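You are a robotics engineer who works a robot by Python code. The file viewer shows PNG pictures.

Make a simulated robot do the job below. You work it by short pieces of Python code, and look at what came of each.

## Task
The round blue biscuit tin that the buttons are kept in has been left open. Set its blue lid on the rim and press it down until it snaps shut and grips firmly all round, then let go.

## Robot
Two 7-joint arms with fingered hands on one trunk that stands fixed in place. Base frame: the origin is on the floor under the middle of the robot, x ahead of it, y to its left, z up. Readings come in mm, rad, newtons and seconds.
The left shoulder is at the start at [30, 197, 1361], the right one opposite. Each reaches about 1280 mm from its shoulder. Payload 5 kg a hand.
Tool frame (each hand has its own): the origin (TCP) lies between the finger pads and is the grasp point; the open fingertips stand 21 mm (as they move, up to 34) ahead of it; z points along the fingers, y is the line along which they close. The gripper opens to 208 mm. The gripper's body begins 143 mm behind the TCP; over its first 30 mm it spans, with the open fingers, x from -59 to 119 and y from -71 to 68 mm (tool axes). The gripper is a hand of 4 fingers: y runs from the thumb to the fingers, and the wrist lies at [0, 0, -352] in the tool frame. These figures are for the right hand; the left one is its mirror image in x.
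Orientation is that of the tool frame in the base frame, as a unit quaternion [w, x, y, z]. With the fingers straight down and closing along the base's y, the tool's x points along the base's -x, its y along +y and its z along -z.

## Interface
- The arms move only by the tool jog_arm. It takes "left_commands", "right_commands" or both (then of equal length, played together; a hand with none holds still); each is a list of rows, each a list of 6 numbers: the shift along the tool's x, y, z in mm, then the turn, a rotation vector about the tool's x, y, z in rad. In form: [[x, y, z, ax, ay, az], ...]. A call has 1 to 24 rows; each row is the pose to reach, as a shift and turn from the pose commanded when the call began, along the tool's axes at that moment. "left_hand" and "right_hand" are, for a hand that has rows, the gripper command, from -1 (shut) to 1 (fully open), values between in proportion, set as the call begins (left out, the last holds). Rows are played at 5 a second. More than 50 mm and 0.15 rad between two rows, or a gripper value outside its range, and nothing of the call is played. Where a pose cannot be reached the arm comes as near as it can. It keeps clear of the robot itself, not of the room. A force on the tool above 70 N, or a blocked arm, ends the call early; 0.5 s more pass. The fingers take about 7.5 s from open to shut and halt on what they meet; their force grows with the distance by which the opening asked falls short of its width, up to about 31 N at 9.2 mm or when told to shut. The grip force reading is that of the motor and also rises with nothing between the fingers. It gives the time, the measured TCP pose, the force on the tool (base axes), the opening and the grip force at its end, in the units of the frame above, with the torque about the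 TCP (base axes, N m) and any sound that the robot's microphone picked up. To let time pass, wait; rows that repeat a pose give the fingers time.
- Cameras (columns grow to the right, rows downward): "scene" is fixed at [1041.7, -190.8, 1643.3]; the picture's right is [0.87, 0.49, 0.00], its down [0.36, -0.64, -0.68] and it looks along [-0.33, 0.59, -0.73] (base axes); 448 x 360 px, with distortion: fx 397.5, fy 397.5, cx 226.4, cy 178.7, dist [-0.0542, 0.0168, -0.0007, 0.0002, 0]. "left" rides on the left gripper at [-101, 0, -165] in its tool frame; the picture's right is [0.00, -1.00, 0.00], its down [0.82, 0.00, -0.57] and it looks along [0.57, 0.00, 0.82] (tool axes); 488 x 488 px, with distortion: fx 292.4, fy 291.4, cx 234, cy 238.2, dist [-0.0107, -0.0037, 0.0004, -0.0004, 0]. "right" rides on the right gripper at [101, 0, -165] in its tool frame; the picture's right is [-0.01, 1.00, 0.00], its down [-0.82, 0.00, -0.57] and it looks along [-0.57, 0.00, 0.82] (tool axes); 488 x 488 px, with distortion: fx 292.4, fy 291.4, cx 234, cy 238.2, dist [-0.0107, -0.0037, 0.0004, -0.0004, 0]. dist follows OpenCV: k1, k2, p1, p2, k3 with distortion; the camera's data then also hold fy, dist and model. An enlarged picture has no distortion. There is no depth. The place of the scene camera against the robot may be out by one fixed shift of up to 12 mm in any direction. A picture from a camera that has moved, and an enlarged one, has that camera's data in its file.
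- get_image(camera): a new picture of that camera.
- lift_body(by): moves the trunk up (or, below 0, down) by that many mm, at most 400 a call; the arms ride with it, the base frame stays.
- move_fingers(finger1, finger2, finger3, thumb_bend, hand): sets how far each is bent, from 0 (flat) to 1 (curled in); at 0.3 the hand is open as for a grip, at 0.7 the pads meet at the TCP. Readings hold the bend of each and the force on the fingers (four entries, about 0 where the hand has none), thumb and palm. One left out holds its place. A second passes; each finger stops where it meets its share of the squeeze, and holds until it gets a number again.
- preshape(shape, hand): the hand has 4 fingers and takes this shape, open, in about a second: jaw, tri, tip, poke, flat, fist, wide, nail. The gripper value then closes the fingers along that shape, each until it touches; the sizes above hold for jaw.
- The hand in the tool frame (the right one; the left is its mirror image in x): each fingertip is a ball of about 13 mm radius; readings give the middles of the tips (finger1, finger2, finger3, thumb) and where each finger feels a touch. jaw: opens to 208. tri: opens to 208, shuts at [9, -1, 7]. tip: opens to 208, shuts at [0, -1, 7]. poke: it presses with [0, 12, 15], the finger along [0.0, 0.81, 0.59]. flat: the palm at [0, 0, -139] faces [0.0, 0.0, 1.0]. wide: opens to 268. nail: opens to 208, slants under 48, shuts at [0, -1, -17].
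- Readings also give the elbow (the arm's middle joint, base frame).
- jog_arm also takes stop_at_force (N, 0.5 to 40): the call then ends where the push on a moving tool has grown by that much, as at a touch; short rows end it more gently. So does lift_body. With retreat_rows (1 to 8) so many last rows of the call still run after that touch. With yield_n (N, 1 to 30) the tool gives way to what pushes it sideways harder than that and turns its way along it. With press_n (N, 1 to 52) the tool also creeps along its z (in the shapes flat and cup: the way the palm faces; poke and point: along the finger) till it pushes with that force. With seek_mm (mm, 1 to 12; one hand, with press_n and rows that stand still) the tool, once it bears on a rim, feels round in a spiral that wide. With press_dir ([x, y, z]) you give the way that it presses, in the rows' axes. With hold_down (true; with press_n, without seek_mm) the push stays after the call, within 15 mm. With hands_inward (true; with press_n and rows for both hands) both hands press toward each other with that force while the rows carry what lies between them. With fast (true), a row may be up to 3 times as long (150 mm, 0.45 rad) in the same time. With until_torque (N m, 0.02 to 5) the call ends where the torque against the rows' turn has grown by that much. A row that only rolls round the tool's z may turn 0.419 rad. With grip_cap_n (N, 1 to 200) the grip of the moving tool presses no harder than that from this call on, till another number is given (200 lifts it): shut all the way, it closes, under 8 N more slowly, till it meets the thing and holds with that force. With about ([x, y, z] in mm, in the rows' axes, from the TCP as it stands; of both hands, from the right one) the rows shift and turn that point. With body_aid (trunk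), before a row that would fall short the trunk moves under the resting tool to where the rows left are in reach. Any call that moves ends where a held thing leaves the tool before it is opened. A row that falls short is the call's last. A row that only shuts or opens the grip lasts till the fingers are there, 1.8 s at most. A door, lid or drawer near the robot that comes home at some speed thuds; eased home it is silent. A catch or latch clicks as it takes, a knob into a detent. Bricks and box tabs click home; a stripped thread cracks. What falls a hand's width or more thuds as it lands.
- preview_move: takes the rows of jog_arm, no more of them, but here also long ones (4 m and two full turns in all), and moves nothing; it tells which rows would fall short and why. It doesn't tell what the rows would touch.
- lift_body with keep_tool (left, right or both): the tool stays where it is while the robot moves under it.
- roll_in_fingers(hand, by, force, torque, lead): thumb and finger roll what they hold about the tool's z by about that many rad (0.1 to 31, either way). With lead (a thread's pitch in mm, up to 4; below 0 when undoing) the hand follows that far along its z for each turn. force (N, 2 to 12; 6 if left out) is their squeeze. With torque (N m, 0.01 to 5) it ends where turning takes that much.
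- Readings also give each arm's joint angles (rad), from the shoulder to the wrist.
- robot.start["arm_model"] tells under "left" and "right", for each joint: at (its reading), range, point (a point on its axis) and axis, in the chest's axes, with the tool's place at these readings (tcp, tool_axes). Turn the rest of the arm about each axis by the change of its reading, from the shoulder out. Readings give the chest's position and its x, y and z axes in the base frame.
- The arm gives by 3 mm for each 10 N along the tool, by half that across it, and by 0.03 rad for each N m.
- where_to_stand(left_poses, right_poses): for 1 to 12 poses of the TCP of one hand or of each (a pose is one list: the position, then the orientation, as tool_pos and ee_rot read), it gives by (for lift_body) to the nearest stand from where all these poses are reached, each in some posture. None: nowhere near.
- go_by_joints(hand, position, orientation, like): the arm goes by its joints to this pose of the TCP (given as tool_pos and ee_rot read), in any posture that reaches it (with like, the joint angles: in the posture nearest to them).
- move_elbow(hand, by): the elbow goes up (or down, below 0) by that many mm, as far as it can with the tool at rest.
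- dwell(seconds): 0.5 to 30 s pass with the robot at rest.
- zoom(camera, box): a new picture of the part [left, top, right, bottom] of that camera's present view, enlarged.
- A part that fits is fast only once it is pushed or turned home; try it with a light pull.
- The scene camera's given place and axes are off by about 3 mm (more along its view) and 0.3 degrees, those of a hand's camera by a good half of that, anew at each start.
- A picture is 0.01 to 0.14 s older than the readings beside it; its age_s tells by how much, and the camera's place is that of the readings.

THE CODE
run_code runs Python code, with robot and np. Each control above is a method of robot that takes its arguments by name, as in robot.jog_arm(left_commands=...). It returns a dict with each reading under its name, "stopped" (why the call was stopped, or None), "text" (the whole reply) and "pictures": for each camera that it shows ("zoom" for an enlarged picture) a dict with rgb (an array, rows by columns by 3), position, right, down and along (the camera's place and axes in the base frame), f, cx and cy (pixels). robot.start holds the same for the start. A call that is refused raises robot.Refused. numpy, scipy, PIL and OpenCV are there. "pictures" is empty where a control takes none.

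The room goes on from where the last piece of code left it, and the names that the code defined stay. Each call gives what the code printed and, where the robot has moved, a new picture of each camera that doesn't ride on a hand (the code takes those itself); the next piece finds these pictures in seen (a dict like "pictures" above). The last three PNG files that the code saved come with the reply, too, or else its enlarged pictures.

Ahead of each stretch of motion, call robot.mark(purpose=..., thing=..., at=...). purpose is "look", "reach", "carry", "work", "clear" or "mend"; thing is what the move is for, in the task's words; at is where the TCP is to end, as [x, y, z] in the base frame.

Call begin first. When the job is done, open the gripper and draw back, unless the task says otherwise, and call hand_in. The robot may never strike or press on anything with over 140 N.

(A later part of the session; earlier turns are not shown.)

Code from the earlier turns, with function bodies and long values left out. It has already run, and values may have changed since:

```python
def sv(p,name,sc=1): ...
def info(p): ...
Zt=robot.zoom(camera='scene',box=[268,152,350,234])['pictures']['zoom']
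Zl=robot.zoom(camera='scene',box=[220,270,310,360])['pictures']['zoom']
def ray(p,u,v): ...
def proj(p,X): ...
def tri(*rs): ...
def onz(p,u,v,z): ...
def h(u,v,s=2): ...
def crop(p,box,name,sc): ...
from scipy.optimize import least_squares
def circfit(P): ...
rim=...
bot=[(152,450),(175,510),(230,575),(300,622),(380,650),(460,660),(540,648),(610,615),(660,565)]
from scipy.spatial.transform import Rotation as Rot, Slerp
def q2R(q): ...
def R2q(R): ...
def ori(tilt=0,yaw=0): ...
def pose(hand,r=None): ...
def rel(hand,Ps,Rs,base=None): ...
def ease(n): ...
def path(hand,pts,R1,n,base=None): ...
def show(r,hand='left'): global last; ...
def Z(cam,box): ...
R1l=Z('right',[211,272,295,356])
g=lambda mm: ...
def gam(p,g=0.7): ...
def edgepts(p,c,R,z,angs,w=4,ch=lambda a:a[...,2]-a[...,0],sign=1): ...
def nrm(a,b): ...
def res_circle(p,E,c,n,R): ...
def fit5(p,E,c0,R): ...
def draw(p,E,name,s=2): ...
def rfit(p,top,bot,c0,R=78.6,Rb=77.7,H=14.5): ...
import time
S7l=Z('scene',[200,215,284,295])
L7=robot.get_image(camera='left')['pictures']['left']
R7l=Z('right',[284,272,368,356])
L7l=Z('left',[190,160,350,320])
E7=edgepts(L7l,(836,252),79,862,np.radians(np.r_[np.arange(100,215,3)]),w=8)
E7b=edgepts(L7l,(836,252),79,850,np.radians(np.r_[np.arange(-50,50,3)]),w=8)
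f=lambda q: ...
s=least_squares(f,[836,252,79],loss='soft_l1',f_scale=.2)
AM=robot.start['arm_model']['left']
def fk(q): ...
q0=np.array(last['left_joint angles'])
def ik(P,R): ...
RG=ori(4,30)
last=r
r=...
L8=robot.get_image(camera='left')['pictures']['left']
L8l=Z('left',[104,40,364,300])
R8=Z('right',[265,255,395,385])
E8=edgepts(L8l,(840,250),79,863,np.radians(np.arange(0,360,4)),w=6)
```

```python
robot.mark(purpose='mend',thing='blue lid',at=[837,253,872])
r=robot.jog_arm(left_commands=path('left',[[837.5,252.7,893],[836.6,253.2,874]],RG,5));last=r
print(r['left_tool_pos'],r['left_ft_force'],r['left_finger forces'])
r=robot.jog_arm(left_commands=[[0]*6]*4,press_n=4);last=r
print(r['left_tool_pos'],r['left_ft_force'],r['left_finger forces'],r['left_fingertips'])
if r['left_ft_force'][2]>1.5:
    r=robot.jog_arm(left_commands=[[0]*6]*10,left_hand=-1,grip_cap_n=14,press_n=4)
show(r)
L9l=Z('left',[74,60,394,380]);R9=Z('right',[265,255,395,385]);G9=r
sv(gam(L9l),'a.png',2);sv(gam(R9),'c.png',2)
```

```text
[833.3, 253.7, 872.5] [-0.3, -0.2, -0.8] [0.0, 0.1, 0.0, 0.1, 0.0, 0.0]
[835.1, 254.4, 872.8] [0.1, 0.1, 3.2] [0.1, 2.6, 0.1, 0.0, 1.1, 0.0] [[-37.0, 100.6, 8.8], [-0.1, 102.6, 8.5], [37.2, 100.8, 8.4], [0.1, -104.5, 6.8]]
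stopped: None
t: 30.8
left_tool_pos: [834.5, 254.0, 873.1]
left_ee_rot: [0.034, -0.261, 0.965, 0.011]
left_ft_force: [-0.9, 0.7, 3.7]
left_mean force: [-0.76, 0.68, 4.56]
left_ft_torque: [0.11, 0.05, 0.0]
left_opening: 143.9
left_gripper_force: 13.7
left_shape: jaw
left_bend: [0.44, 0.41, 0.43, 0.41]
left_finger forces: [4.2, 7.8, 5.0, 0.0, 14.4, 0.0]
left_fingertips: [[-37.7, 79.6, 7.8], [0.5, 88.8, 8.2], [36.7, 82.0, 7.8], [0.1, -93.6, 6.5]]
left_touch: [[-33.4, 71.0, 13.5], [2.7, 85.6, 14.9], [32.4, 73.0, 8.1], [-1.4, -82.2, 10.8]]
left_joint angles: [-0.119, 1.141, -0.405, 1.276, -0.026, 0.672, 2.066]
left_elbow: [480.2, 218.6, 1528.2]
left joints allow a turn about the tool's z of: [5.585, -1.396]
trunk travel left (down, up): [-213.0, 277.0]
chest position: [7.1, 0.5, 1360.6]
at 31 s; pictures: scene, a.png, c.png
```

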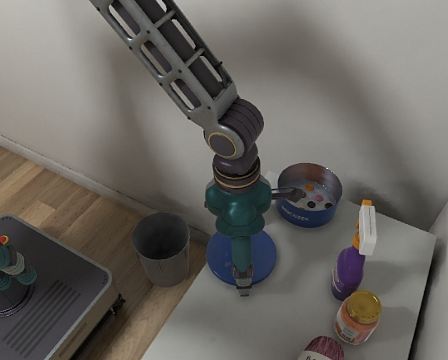

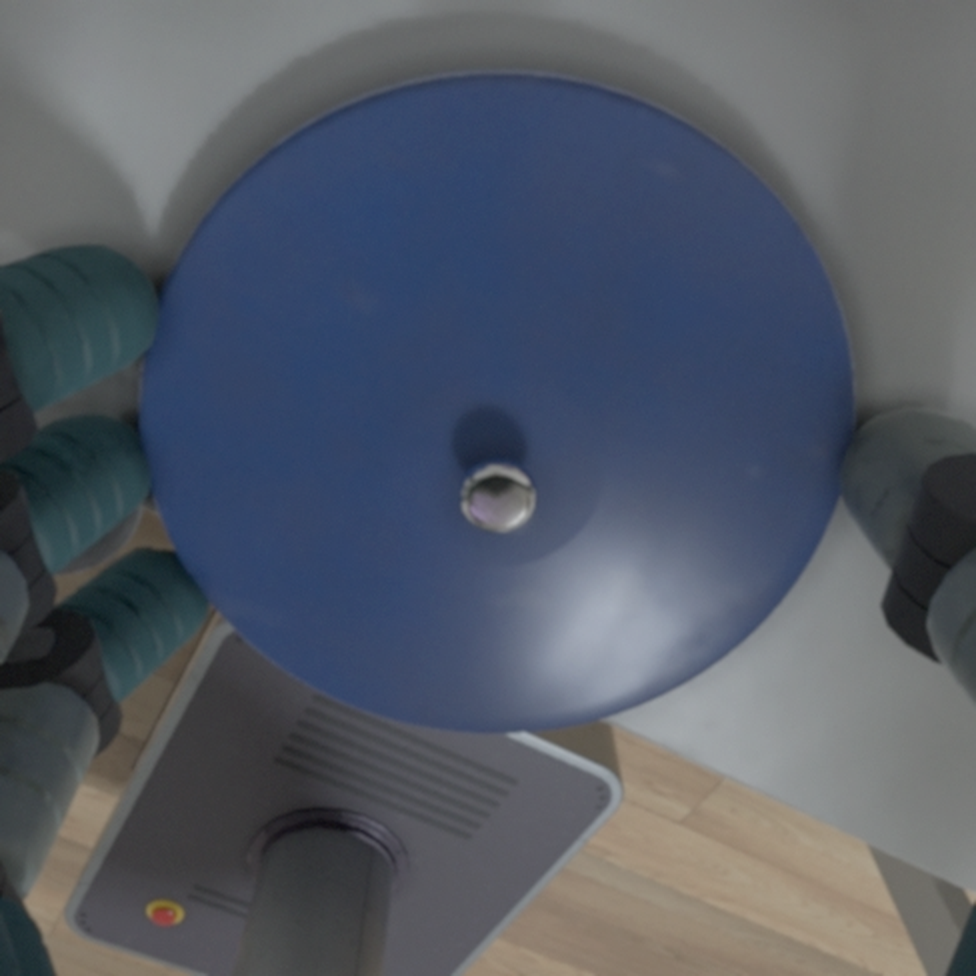

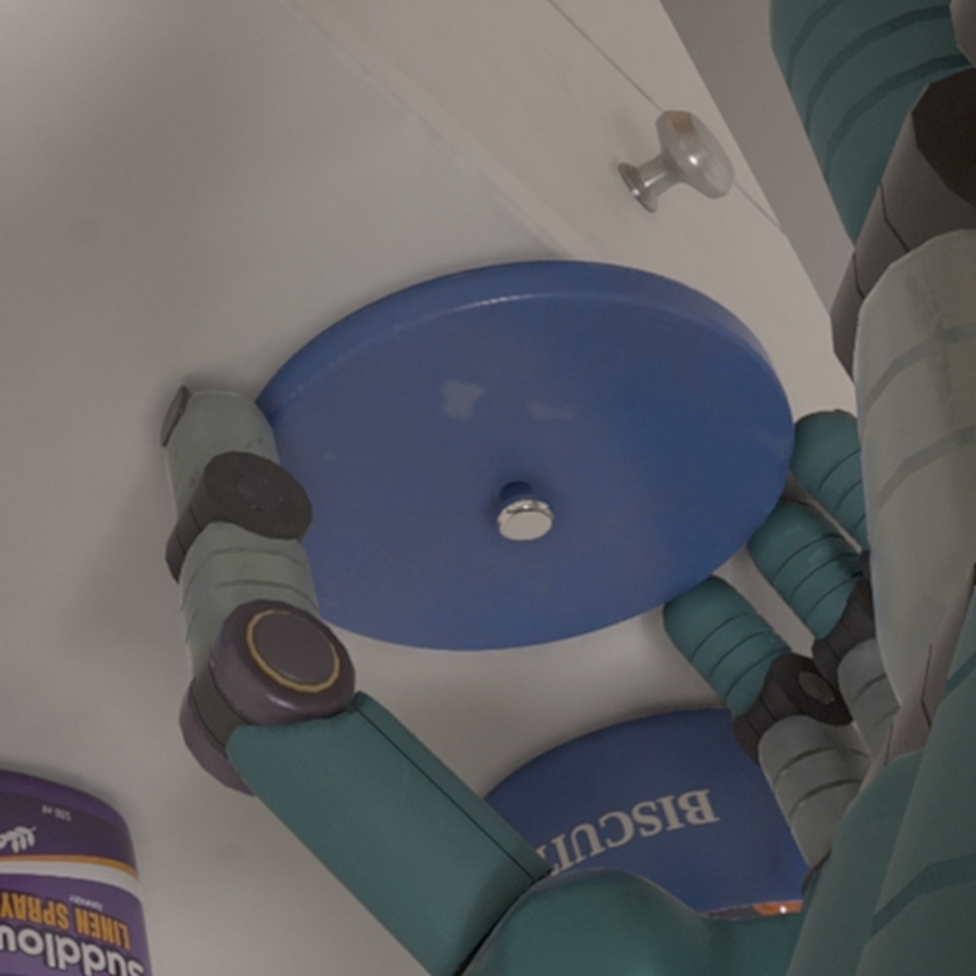

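```python
def lidfit(P,r,guess=None):
    p,R=pose('left',r)
    c=p+R.apply([0,-3,10.5]) if guess is None else guess
    yaw=np.degrees(np.arctan2(-R.apply([1,0,0])[1],-R.apply([1,0,0])[0]))
    A=np.radians(yaw+np.r_[np.arange(-72,-24,3),np.arange(25,52,3),np.arange(134,256,3)])
    E=edgepts(P,c,79,c[2],A,w=5);x,s,n=fit5(P,E,c,79.2)
    return dict(base=x,tool=R.inv().apply(x[:3]-p),ntool=np.degrees(R.inv().apply(nrm(x[3],x[4]))[:2]),s=round(s,2),n=n)
print(lidfit(L9l,G9))
robot.mark(purpose='carry',thing='blue lid',at=[835,254,888])
p,R=pose('left')
r=robot.jog_arm(left_commands=rel('left',[p+[0,0,dz] for dz in (0.5,2,4.5,8,12,15,16)],[R]*7),grip_cap_n=10);show(r)
L10=Z('left',[74,60,394,380]);R10=Z('right',[265,255,395,385]);G10=r
print(lidfit(L10,r))
sv(gam(L10),'a.png',2);sv(gam(R10),'c.png',2)
```

```text
{'base': array([837.18, 253.86, 864.18,   0.4 ,  -0.29]), 'tool': array([-1.6 , -1.5 ,  9.05]), 'ntool': array([-4.28, -0.25]), 's': np.float64(0.16), 'n': 65}
stopped: None
t: 32.5
left_tool_pos: [835.4, 254.3, 887.6]
left_ee_rot: [0.034, -0.261, 0.965, 0.008]
left_ft_force: [0.9, 0.4, -0.7]
left_ft_torque: [0.03, 0.0, 0.05]
left_opening: 143.8
left_gripper_force: 9.9
left_shape: jaw
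left_bend: [0.44, 0.41, 0.43, 0.42]
left_finger forces: [2.8, 4.5, 4.0, 0.1, 10.7, 0.0]
left_fingertips: [[-36.9, 79.3, 8.9], [0.5, 88.8, 8.2], [36.7, 82.9, 7.9], [0.1, -93.6, 6.5]]
left_touch: [[-33.8, 71.2, 13.4], [1.1, 79.6, 10.8], [31.8, 72.6, 9.3], [-1.0, -82.4, 10.7]]
left_joint angles: [-0.126, 1.117, -0.407, 1.29, -0.024, 0.681, 2.063]
left_elbow: [475.1, 221.4, 1536.8]
left joints allow a turn about the tool's z of: [5.585, -1.396]
trunk travel left (down, up): [-213.0, 277.0]
chest position: [7.6, 0.6, 1360.5]
{'base': array([837.86, 252.05, 878.57,   1.02,   0.18]), 'tool': array([-0.36, -3.16,  9.09]), 'ntool': array([-4.97, -0.49]), 's': np.float64(0.13), 'n': 66}
at 33 s; pictures: scene, a.png, c.png
```

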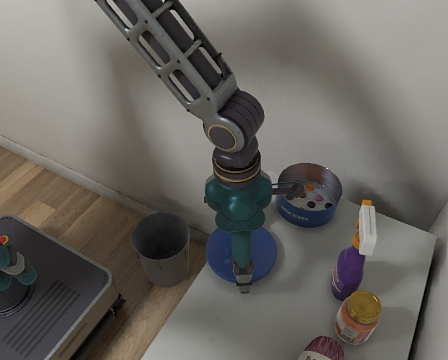

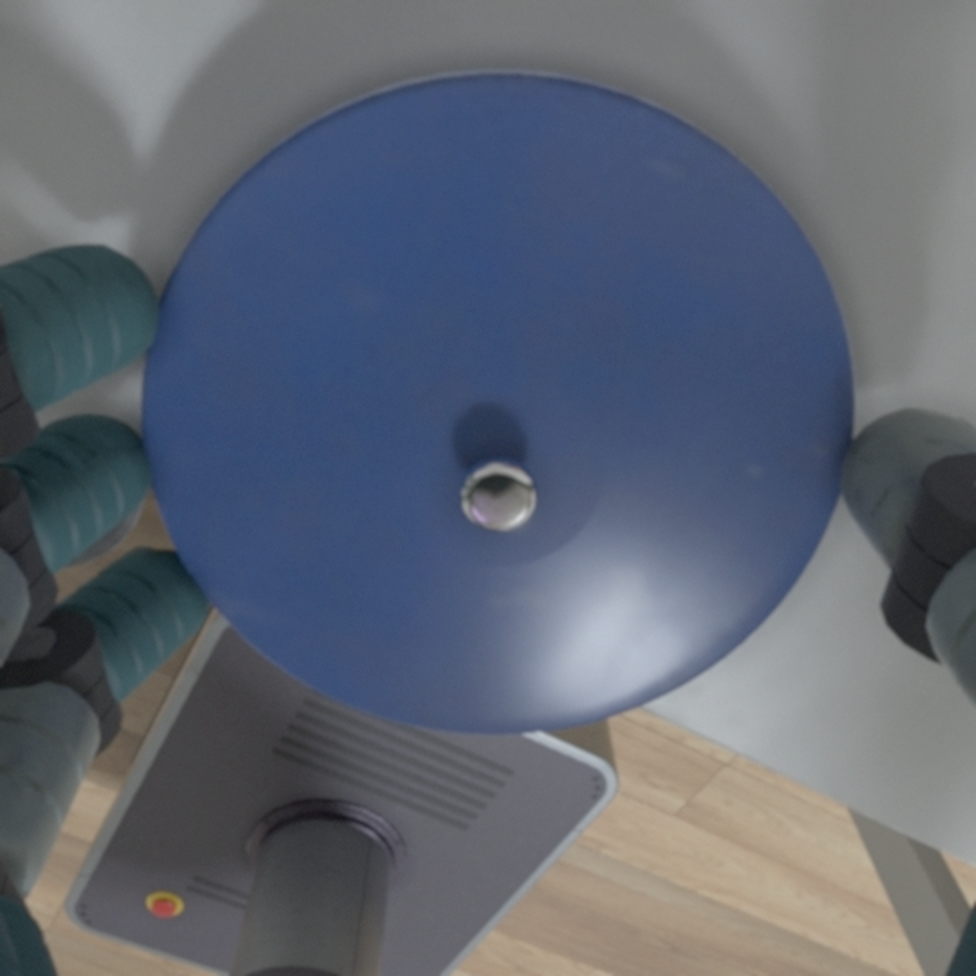

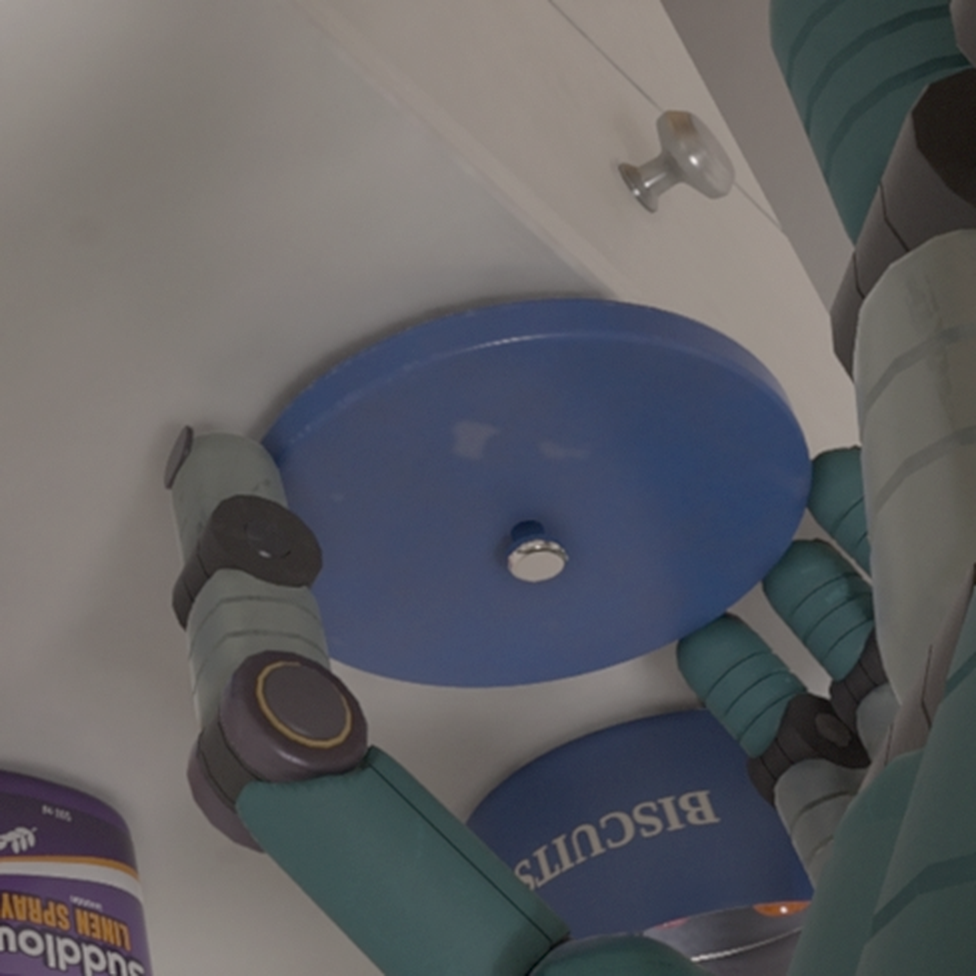

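```python
def intool(P):
    q=dict(P);q.update(position=np.array([-101.,0,-165]),right=np.array([0,-1.,0]),down=np.array([0.8208,0,-0.5712]),along=np.array([0.5712,0,0.8208]));return q
def inhand(P,c=(-1,-2.5,9.5),A=None):
    q=intool(P)
    if A is None: A=np.radians(180-np.r_[np.arange(-72,-30,1.5),np.arange(31,52,1.5),np.arange(134,256,1.5)])
    E=edgepts(q,c,79,c[2],A,w=7);x,s,n=fit5(q,E,c,79.2);return x,round(s,2),n
for P,r in ((L9l,G9),(L10,G10)):
    p,R=pose('left',r);print(inhand(P),R.inv().apply(P['position']-p),R.inv().apply(P['along'])*100)
time.sleep(1)
print(inhand(Z('left',[74,60,394,380])),inhand(Z('left',[74,60,394,380])))
```

```text
(array([-0.98, -2.13,  8.28,  4.09,  0.53]), np.float64(0.11), 92) [-101.69    1.36 -164.16] [57.19 -0.44 82.03]
(array([-0.99, -2.22,  8.5 ,  4.58,  0.54]), np.float64(0.09), 88) [-100.45   -0.53 -164.59] [57.19 -0.26 82.03]
(array([-0.97, -2.21,  8.56,  4.61,  0.48]), np.float64(0.11), 88) (array([-0.98, -2.26,  8.67,  4.75,  0.57]), np.float64(0.11), 87)
at 33 s; pictures: 089_zoom.png, 090_zoom.png
```

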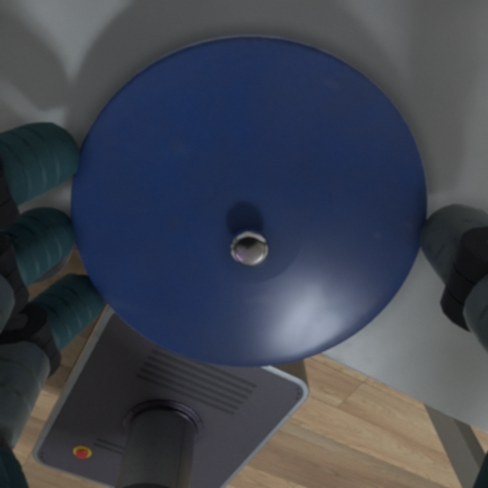

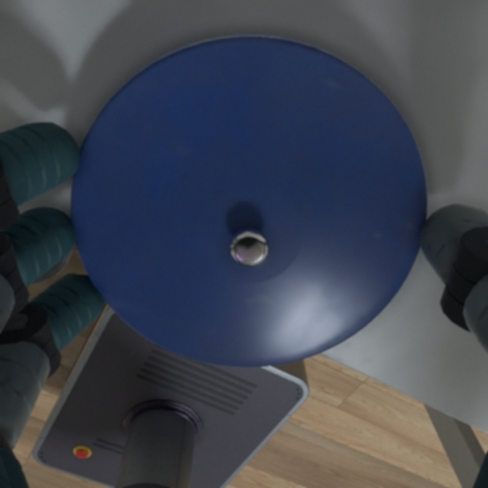

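```python
RC=ori(4.6,30)
robot.mark(purpose='carry',thing='blue lid',at=[906,468.4,950])
rows=path('left',[[854,257,928],[880,280,962],[899,360,970],[905.5,440,962],[906.1,468.4,950]],RC,18)
p,R=pose('left');print(np.array([p+R.apply(x[:3]) for x in rows]))
r=robot.jog_arm(left_commands=rows);show(r)
L11=Z('left',[74,60,394,380]);R11=Z('right',[312,336,396,420]);S11=Z('scene',[268,152,350,234]);G11=r
print(inhand(L11),lidfit(L11,r))
sv(gam(L11),'a.png',2);sv(gam(R11),'b.png',2);sv(gam(S11),'c.png',2)
```

```text
[[836.36 254.25 889.98]
 [839.1  254.15 896.74]
 [843.57 254.28 907.27]
 [850.   255.52 920.75]
 [859.08 259.61 936.11]
 [870.45 268.29 951.41]
 [881.49 282.5  963.45]
 [889.56 302.25 969.69]
 [894.75 325.94 971.21]
 [898.06 351.2  970.37]
 [900.61 375.6  969.58]
 [902.73 397.95 968.84]
 [904.3  417.84 966.99]
 [905.29 434.92 963.51]
 [905.77 448.88 958.77]
 [905.98 459.39 954.22]
 [906.07 466.06 951.11]
 [906.1  468.4  950.  ]]
stopped: None
t: 37.2
left_tool_pos: [905.3, 466.3, 949.3]
left_ee_rot: [0.038, -0.257, 0.966, 0.012]
left_ft_force: [0.9, -0.7, -1.1]
left_ft_torque: [0.04, 0.0, 0.02]
left_opening: 143.8
left_gripper_force: 9.9
left_shape: jaw
left_bend: [0.44, 0.41, 0.43, 0.42]
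left_finger forces: [2.9, 4.5, 4.0, 0.1, 10.8, 0.1]
left_fingertips: [[-36.9, 79.3, 8.9], [0.5, 88.8, 8.2], [36.7, 82.9, 7.9], [0.1, -93.6, 6.5]]
left_touch: [[-33.1, 71.3, 13.1], [1.2, 79.3, 11.3], [32.0, 72.7, 9.5], [-0.6, -81.8, 11.1]]
left_joint angles: [0.159, 1.183, -0.389, 0.773, 0.005, 1.025, 1.801]
left_elbow: [480.9, 328.1, 1465.1]
left joints allow a turn about the tool's z of: [5.061, -1.396]
trunk travel left (down, up): [-213.0, 277.0]
chest position: [7.0, 1.6, 1359.7]
(array([-0.72, -2.21,  9.  ,  5.06,  0.38]), np.float64(0.11), 86) {'base': array([908.17, 466.18, 939.86,   0.8 ,  -0.1 ]), 'tool': array([-1.67, -1.56,  9.59]), 'ntool': array([-5.2 , -0.27]), 's': np.float64(0.14), 'n': 66}
at 37 s; pictures: scene, a.png, b.png, c.png
```

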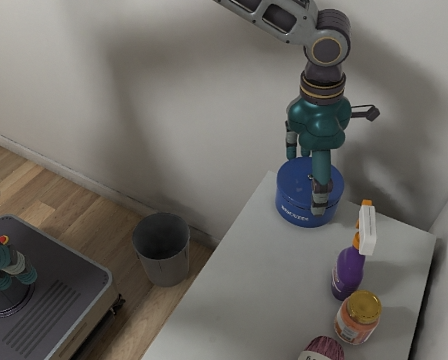

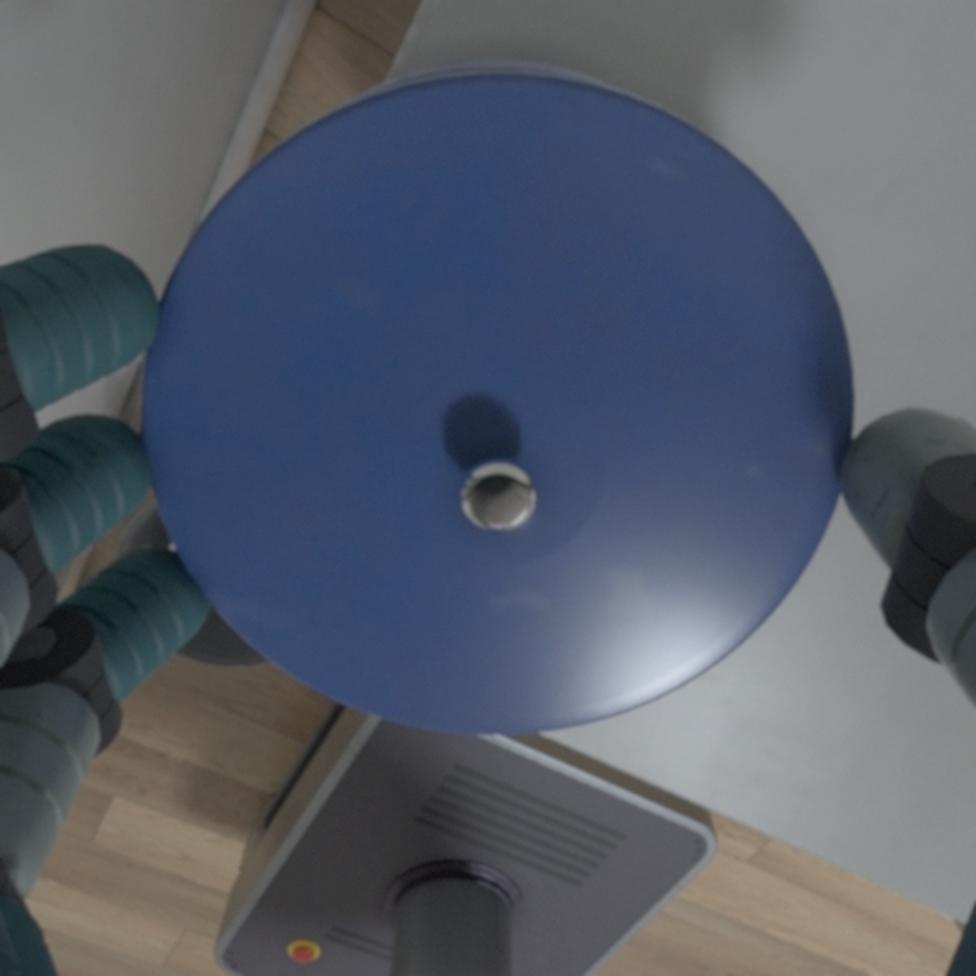

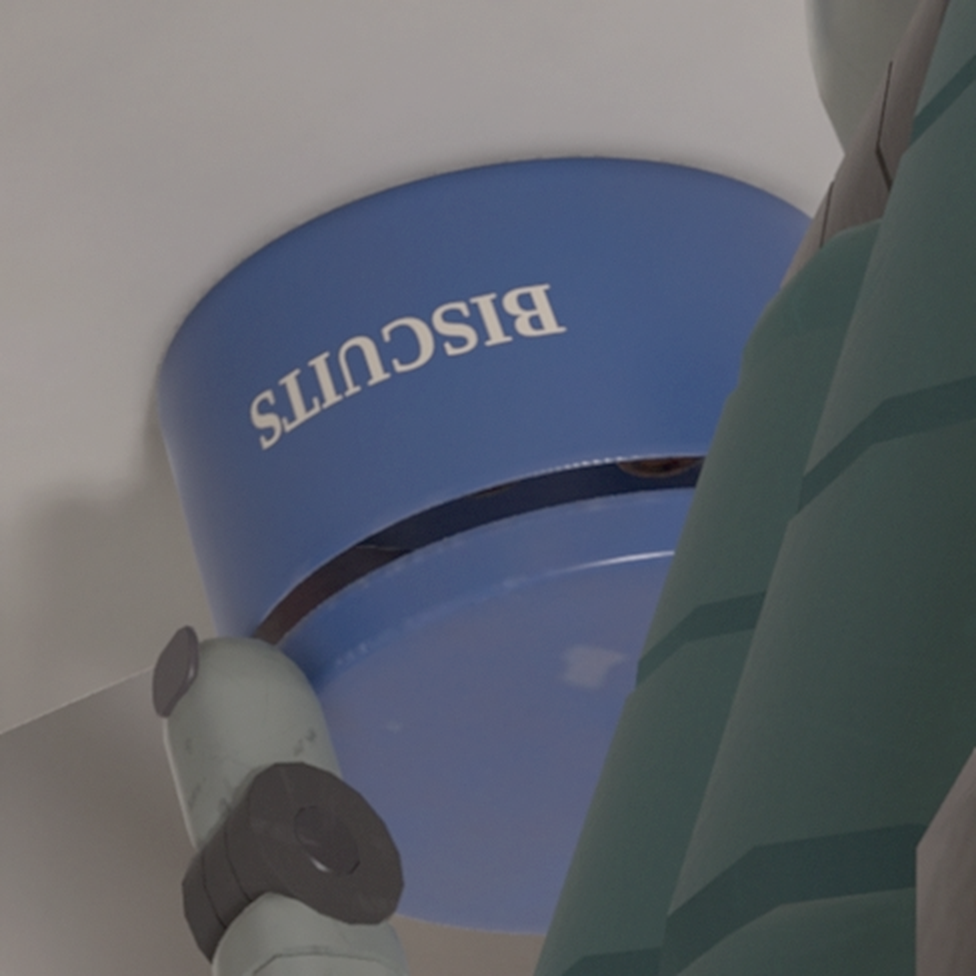

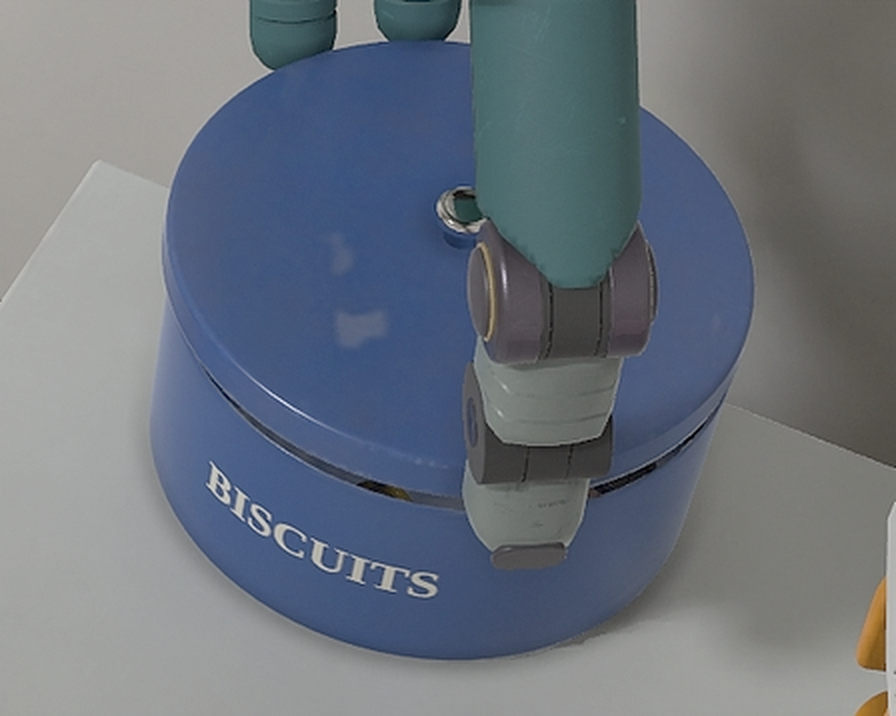

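```python
def shifted(P,s): q=dict(P);q['position']=np.array(P['position'])+s;return q
tinuv=proj(Zt,[903.9,473.95,918])[0]
obs=[(Zl,h(458,416),[958.3,123.7,877]),(S7l,h(444,304),[839.2,251.2,877]),(Zt,tinuv,[908.8,467.1,918])]
s=least_squares(lambda s:np.concatenate([(onz(shifted(P,s),*uv,X[2])-X)[:2] for P,uv,X in obs]),[0,0,0]);SS=s.x;print(SS,s.fun)
S11z=Z('scene',[272,152,347,212]);S11y=Z('scene',[272,172,347,232]);L11z=Z('left',[170,40,300,170])
sv(gam(S11z),'a.png',2.5);sv(gam(S11y),'b.png',2.5);sv(gam(L11z),'c.png',2)
```

```text
[ 3.57  1.19 -8.86] [ 0.93  0.8  -1.28 -0.67  0.34 -0.13]
at 37 s; pictures: a.png, b.png, c.png
```

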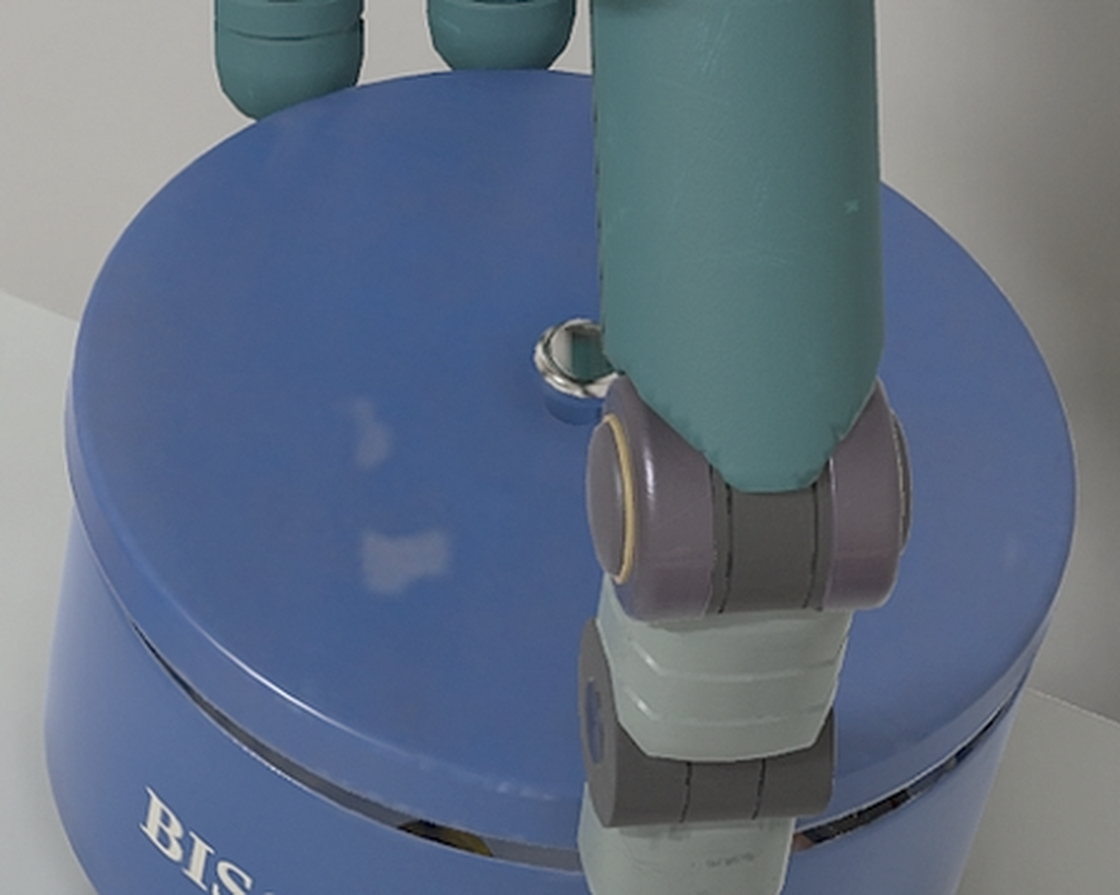

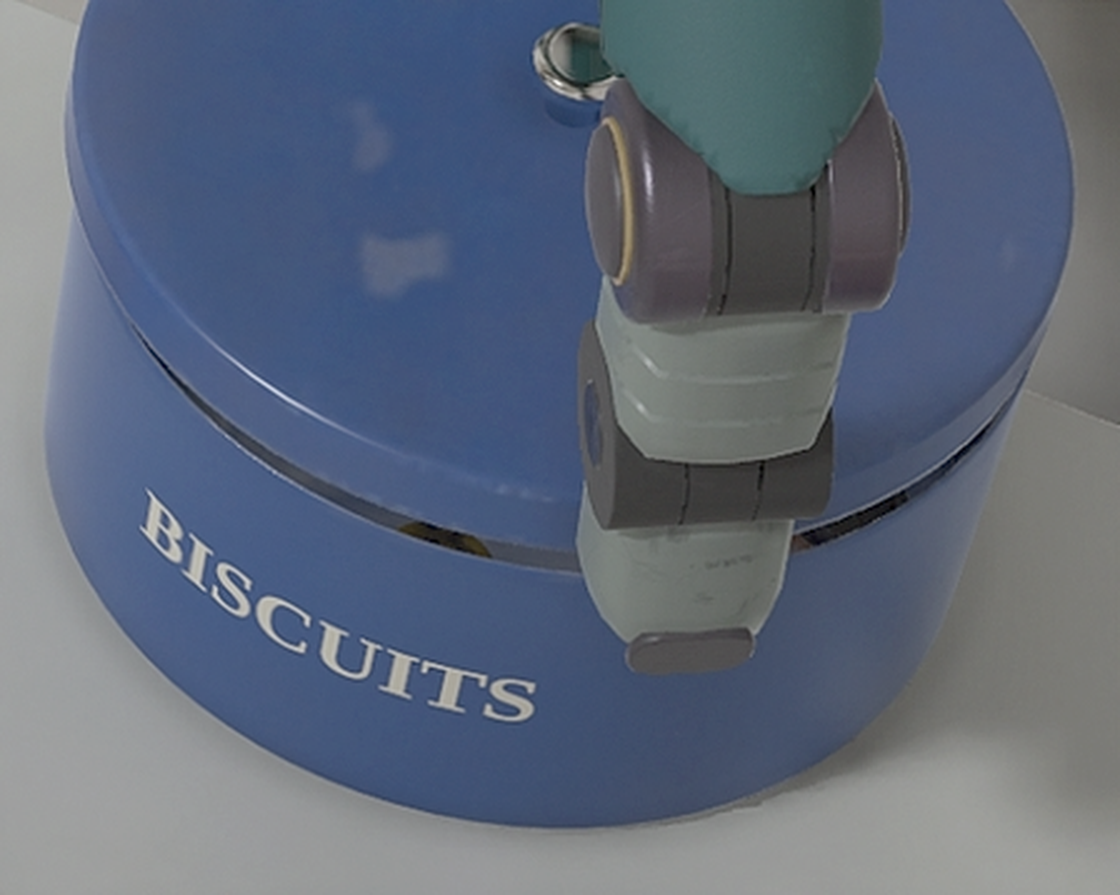

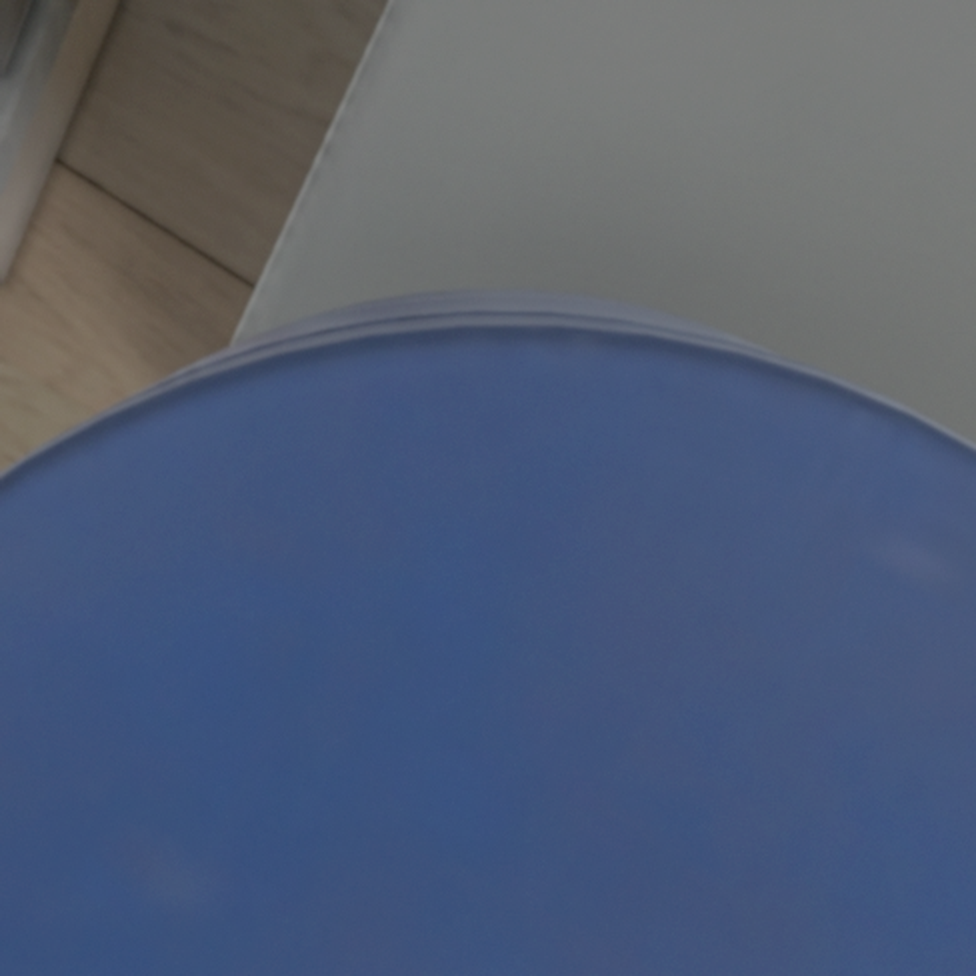

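```python
Zts=shifted(Zt,SS);S11s=shifted(S11z,SS)
H2=lambda L,s=2:[h(*x,s) for x in L]
f=lambda q:np.r_[res_circle(Zts,H2(rim),np.r_[q[:2],q[2]],nrm(0,0),q[3]),res_circle(Zts,H2(bot),np.r_[q[:2],850.5],nrm(0,0),q[3])]
s=least_squares(f,[908,467,918,78]);TS=s.x;print('tin scene',TS,np.std(s.fun))
ltop=[(76,345),(110,250),(170,177),(256,121),(360,86),(460,71),(550,70),(884,182),(960,247),(1030,340),(1068,430),(1077,500)]
lbot=[(76,505),(135,625),(200,688),(300,767),(420,821),(500,840),(575,849),(810,827),(890,795),(960,749),(1010,701)]
f=lambda q:np.r_[res_circle(S11s,H2(ltop,2.5),q[:3],nrm(q[3],q[4]),79.2),res_circle(S11s,H2(lbot,2.5),q[:3]-q[5]*nrm(q[3],q[4]),nrm(q[3],q[4]),79.2),(q[5]-12.5)*1]
s=least_squares(f,[908,467,940,0,0,12.5]);print('lid scene',s.x,np.std(s.fun))
for z in (937,939,941):
    s=least_squares(lambda q:np.r_[f(q),10*(q[2]-z)],[908,467,940,0,0,12.5]);print(' z fixed',s.x,np.std(s.fun),'off',s.x[:2]-TS[:2])
tb=[(160,370),(190,308),(260,247),(360,196),(470,167),(580,156),(690,167),(780,200)]
tr=[(255,632),(300,585),(360,543),(450,501),(550,470),(630,458),(700,456)]
f2=lambda q:np.r_[res_circle(R11,H2(tr),np.r_[q[:2],q[2]],nrm(0,0),77.7),res_circle(R11,H2(tb),np.r_[q[:2],850.5],nrm(0,0),78),res_circle(R11,H2([(236,700),(260,750),(330,797),(430,822),(540,830)]),np.r_[q[:2],q[2]],nrm(0,0),78)]
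s=least_squares(f2,[908,467,918]);TR=s.x;print('tin right',TR,np.std(s.fun))
lbR=[(277,645),(330,597),(400,558),(500,519),(600,496),(695,487)];ltR=[(400,914),(470,928),(543,933)]
f3=lambda q:np.r_[res_circle(R11,H2(ltR),q[:3],nrm(q[3],q[4]),79.2),res_circle(R11,H2(lbR),q[:3]-12.5*nrm(q[3],q[4]),nrm(q[3],q[4]),79.2),q[3]-.5,q[4]]
for z in (937,939,941):
    s=least_squares(lambda q:np.r_[f3(q),10*(q[2]-z)],[908,467,940,0,0]);print(' R z fixed',s.x,np.std(s.fun),'off',s.x[:2]-TR[:2])
u=np.array([.866,.5,0]);c=lidfit(L11,G11)['base'][:3]
print('left cam along u from lid centre: tin foot',(onz(L11z,*h(500,288),851)-c)@u,'rim',(onz(L11z,*h(503,311),918)-c)@u,'lid foot',(onz(L11z,*h(505,316),927)-c)@u,'lid top',(onz(L11z,*h(508,326),939)-c)@u)
fo=[(240,346),(330,312),(420,293),(500,288),(600,298),(690,320),(750,343)]
s=least_squares(lambda q:res_circle(L11z,H2(fo),np.r_[q,851],nrm(0,0),78),[908,467]);print('tin by left cam',s.x,s.fun,'off',c[:2]-s.x)
```

```text
tin scene [908.69 468.82 915.93  78.02] 0.4038271158675896
lid scene [908.64 462.42 942.01   0.57   0.27  12.38] 0.3304712157087702
 z fixed [907.69 467.09 937.01   0.68  -0.32  12.64] 0.4164667256196512 off [-1.   -1.73]
 z fixed [908.07 465.23 939.     0.64  -0.08  12.54] 0.3606888554887332 off [-0.62 -3.59]
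 z fixed [908.45 463.37 941.     0.59   0.15  12.43] 0.3285870784301421 off [-0.24 -5.45]
tin right [910.39 468.83 917.52] 0.4732969727719206
 R z fixed [911.11 470.79 937.    -0.22  -0.42] 0.269651747677235 off [0.72 1.97]
 R z fixed [909.21 466.96 939.    -0.09  -0.32] 0.22574255642391045 off [-1.18 -1.87]
 R z fixed [907.3  463.13 941.     0.04  -0.22] 0.1889275706095147 off [-3.08 -5.7 ]
left cam along u from lid centre: tin foot 79.51250848970814 rim 79.50150641703068 lid foot 79.44999468971393 lid top 79.21197727925289
tin by left cam [909.15 467.28] [-0.11  0.01  0.1   0.11 -0.04 -0.04 -0.04] off [-0.98 -1.1 ]
at 37 s; pictures: none, as the robot has not moved
```

```python
robot.mark(purpose='carry',thing='blue lid',at=[906.5,467.5,935])
p,R=pose('left');Rn=Rot.from_rotvec(np.radians(-0.4)*np.array([-.5,.866,0]))*R
dz=[2,4.5,7,9,10.5,12,13.5,15,16.5,18,19.5,21,22.5,24]
r=robot.jog_arm(left_commands=rel('left',[p+[1.1,1.1,-d] for d in dz],[Rn]*len(dz)),stop_at_force=3);show(r)
def look():
    a=Z('left',[74,60,394,380]);az=Z('left',[170,40,300,170]);b=Z('right',[312,336,396,420]);c=Z('scene',[268,152,350,234])
    print(inhand(a),lidfit(a,last)['base'])
    sv(gam(az),'a.png',2);sv(gam(b),'b.png',2);sv(gam(c),'c.png',2.5);return a,az,b,c
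K12=look()
```

```text
stopped: stopped in row 14 (left hand): the force on the tool changed by as much as was asked; the commanded pose now lies on the row's line, as far along as the tool got
t: 40.6
left_tool_pos: [908.0, 469.0, 930.1]
left_ee_rot: [0.042, -0.258, 0.965, 0.013]
left_ft_force: [-0.6, 1.1, 1.1]
left_ft_torque: [0.02, 0.01, 0.0]
left_opening: 143.7
left_gripper_force: 10.0
left_shape: jaw
left_bend: [0.44, 0.41, 0.43, 0.42]
left_finger forces: [2.9, 4.8, 4.1, 0.1, 11.1, 0.1]
left_fingertips: [[-36.9, 79.9, 8.4], [0.5, 88.8, 8.2], [36.7, 82.9, 7.9], [-0.3, -94.1, 5.2]]
left_touch: [[-33.3, 71.2, 14.2], [0.7, 79.3, 11.2], [32.2, 73.2, 9.3], [-0.1, -81.8, 10.4]]
left_joint angles: [0.166, 1.208, -0.389, 0.766, 0.007, 0.998, 1.801]
left_elbow: [481.6, 329.8, 1454.0]
left joints allow a turn about the tool's z of: [5.061, -1.396]
trunk travel left (down, up): [-214.0, 276.0]
chest position: [6.8, 1.5, 1359.7]
stopped in row 14 (left hand): the force on the tool changed by as much as was asked; the commanded pose now lies on the row's line, as far along as the tool got
(array([-0.79, -2.03,  8.97,  5.64,  0.28]), np.float64(0.11), 78) [910.3  468.6  921.18   0.15  -0.3 ]
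at 41 s; pictures: scene, a.png, b.png, c.png
```

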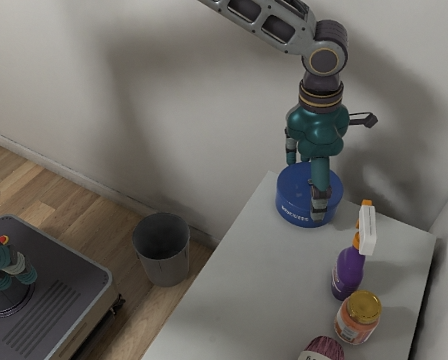

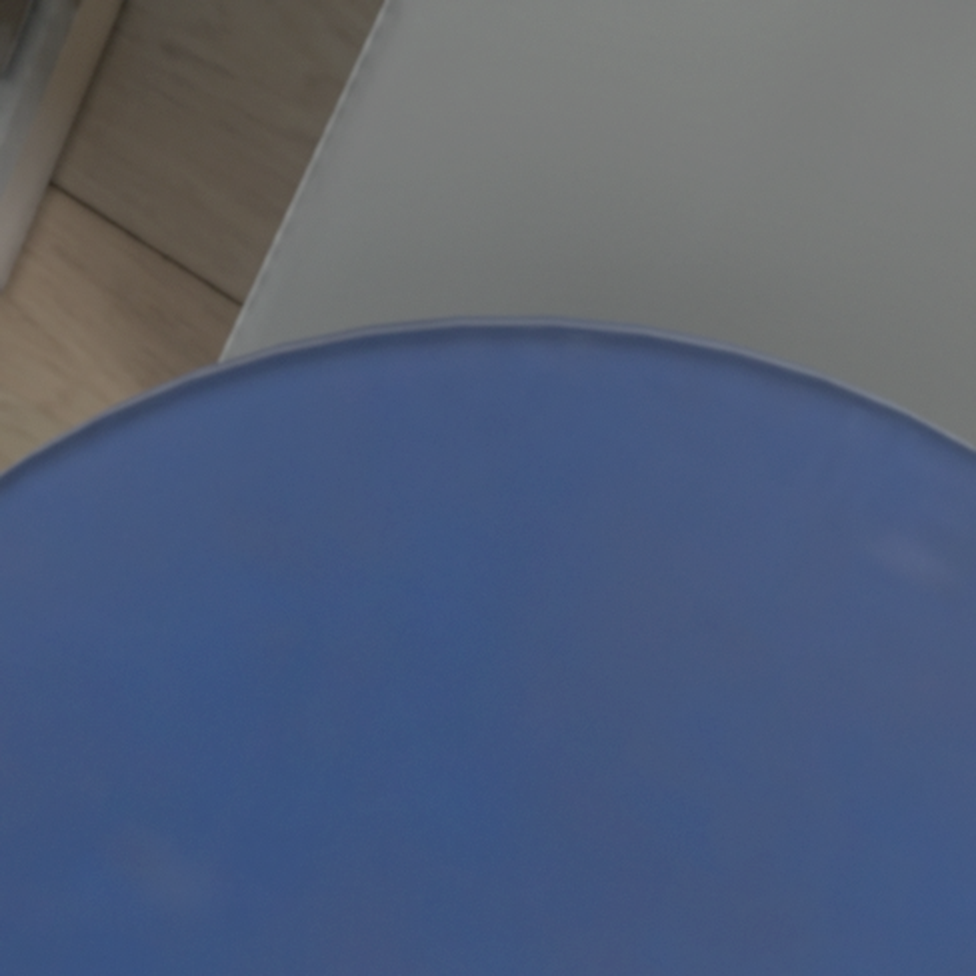

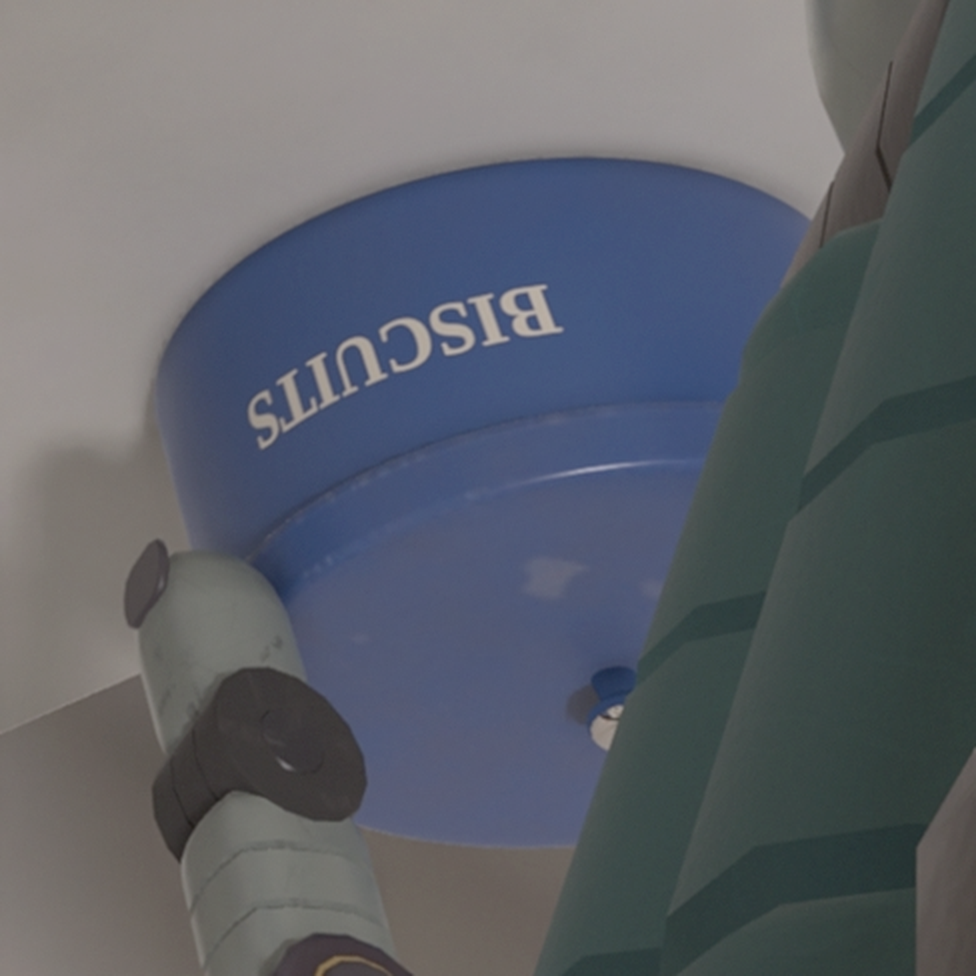

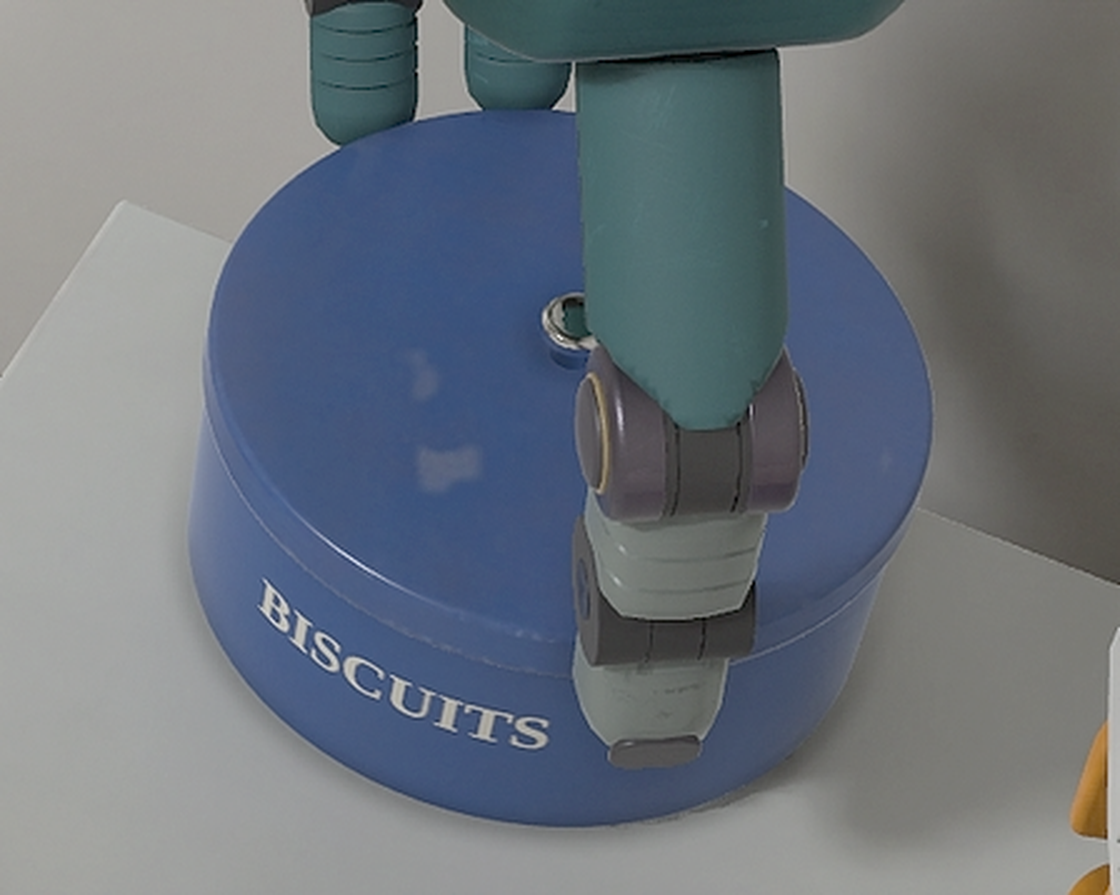

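```python
robot.mark(purpose='work',thing='blue lid',at=[908,469,925])
p,R=pose('left');dn=[float(x) for x in R.inv().apply([0,0,-1])]
r=robot.jog_arm(left_commands=[[0]*6]*12,press_n=24,press_dir=dn,grip_cap_n=28);show(r)
K13=look()
```

```text
stopped: None
t: 43.1
left_tool_pos: [909.5, 467.9, 927.6]
left_ee_rot: [0.045, -0.258, 0.965, 0.013]
left_ft_force: [-5.3, 1.5, 23.2]
left_mean force: [-4.44, 0.87, 20.08]
left_ft_torque: [-0.06, 0.01, -0.04]
left_opening: 142.4
left_gripper_force: 27.9
left_shape: jaw
left_bend: [0.44, 0.41, 0.43, 0.42]
left_finger forces: [10.1, 11.6, 11.2, 0.0, 30.6, 0.0]
left_fingertips: [[-36.9, 79.9, 8.4], [0.5, 88.8, 8.2], [36.6, 81.9, 9.0], [0.2, -92.9, 5.9]]
left_touch: [[-33.4, 71.9, 12.9], [0.9, 78.8, 10.1], [32.9, 72.7, 10.1], [0.4, -81.2, 10.2]]
left_joint angles: [0.169, 1.218, -0.389, 0.754, 0.009, 0.998, 1.799]
left_elbow: [484.5, 328.4, 1449.3]
left joints allow a turn about the tool's z of: [5.061, -1.396]
trunk travel left (down, up): [-214.0, 276.0]
chest position: [3.6, 0.4, 1359.0]
heard: snap
(array([-1.48, -0.48, 15.29,  5.63, -8.92]), np.float64(1.51), 78) [910.47 466.42 920.22   0.23  -0.14]
at 43 s; pictures: scene, a.png, b.png, c.png
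```

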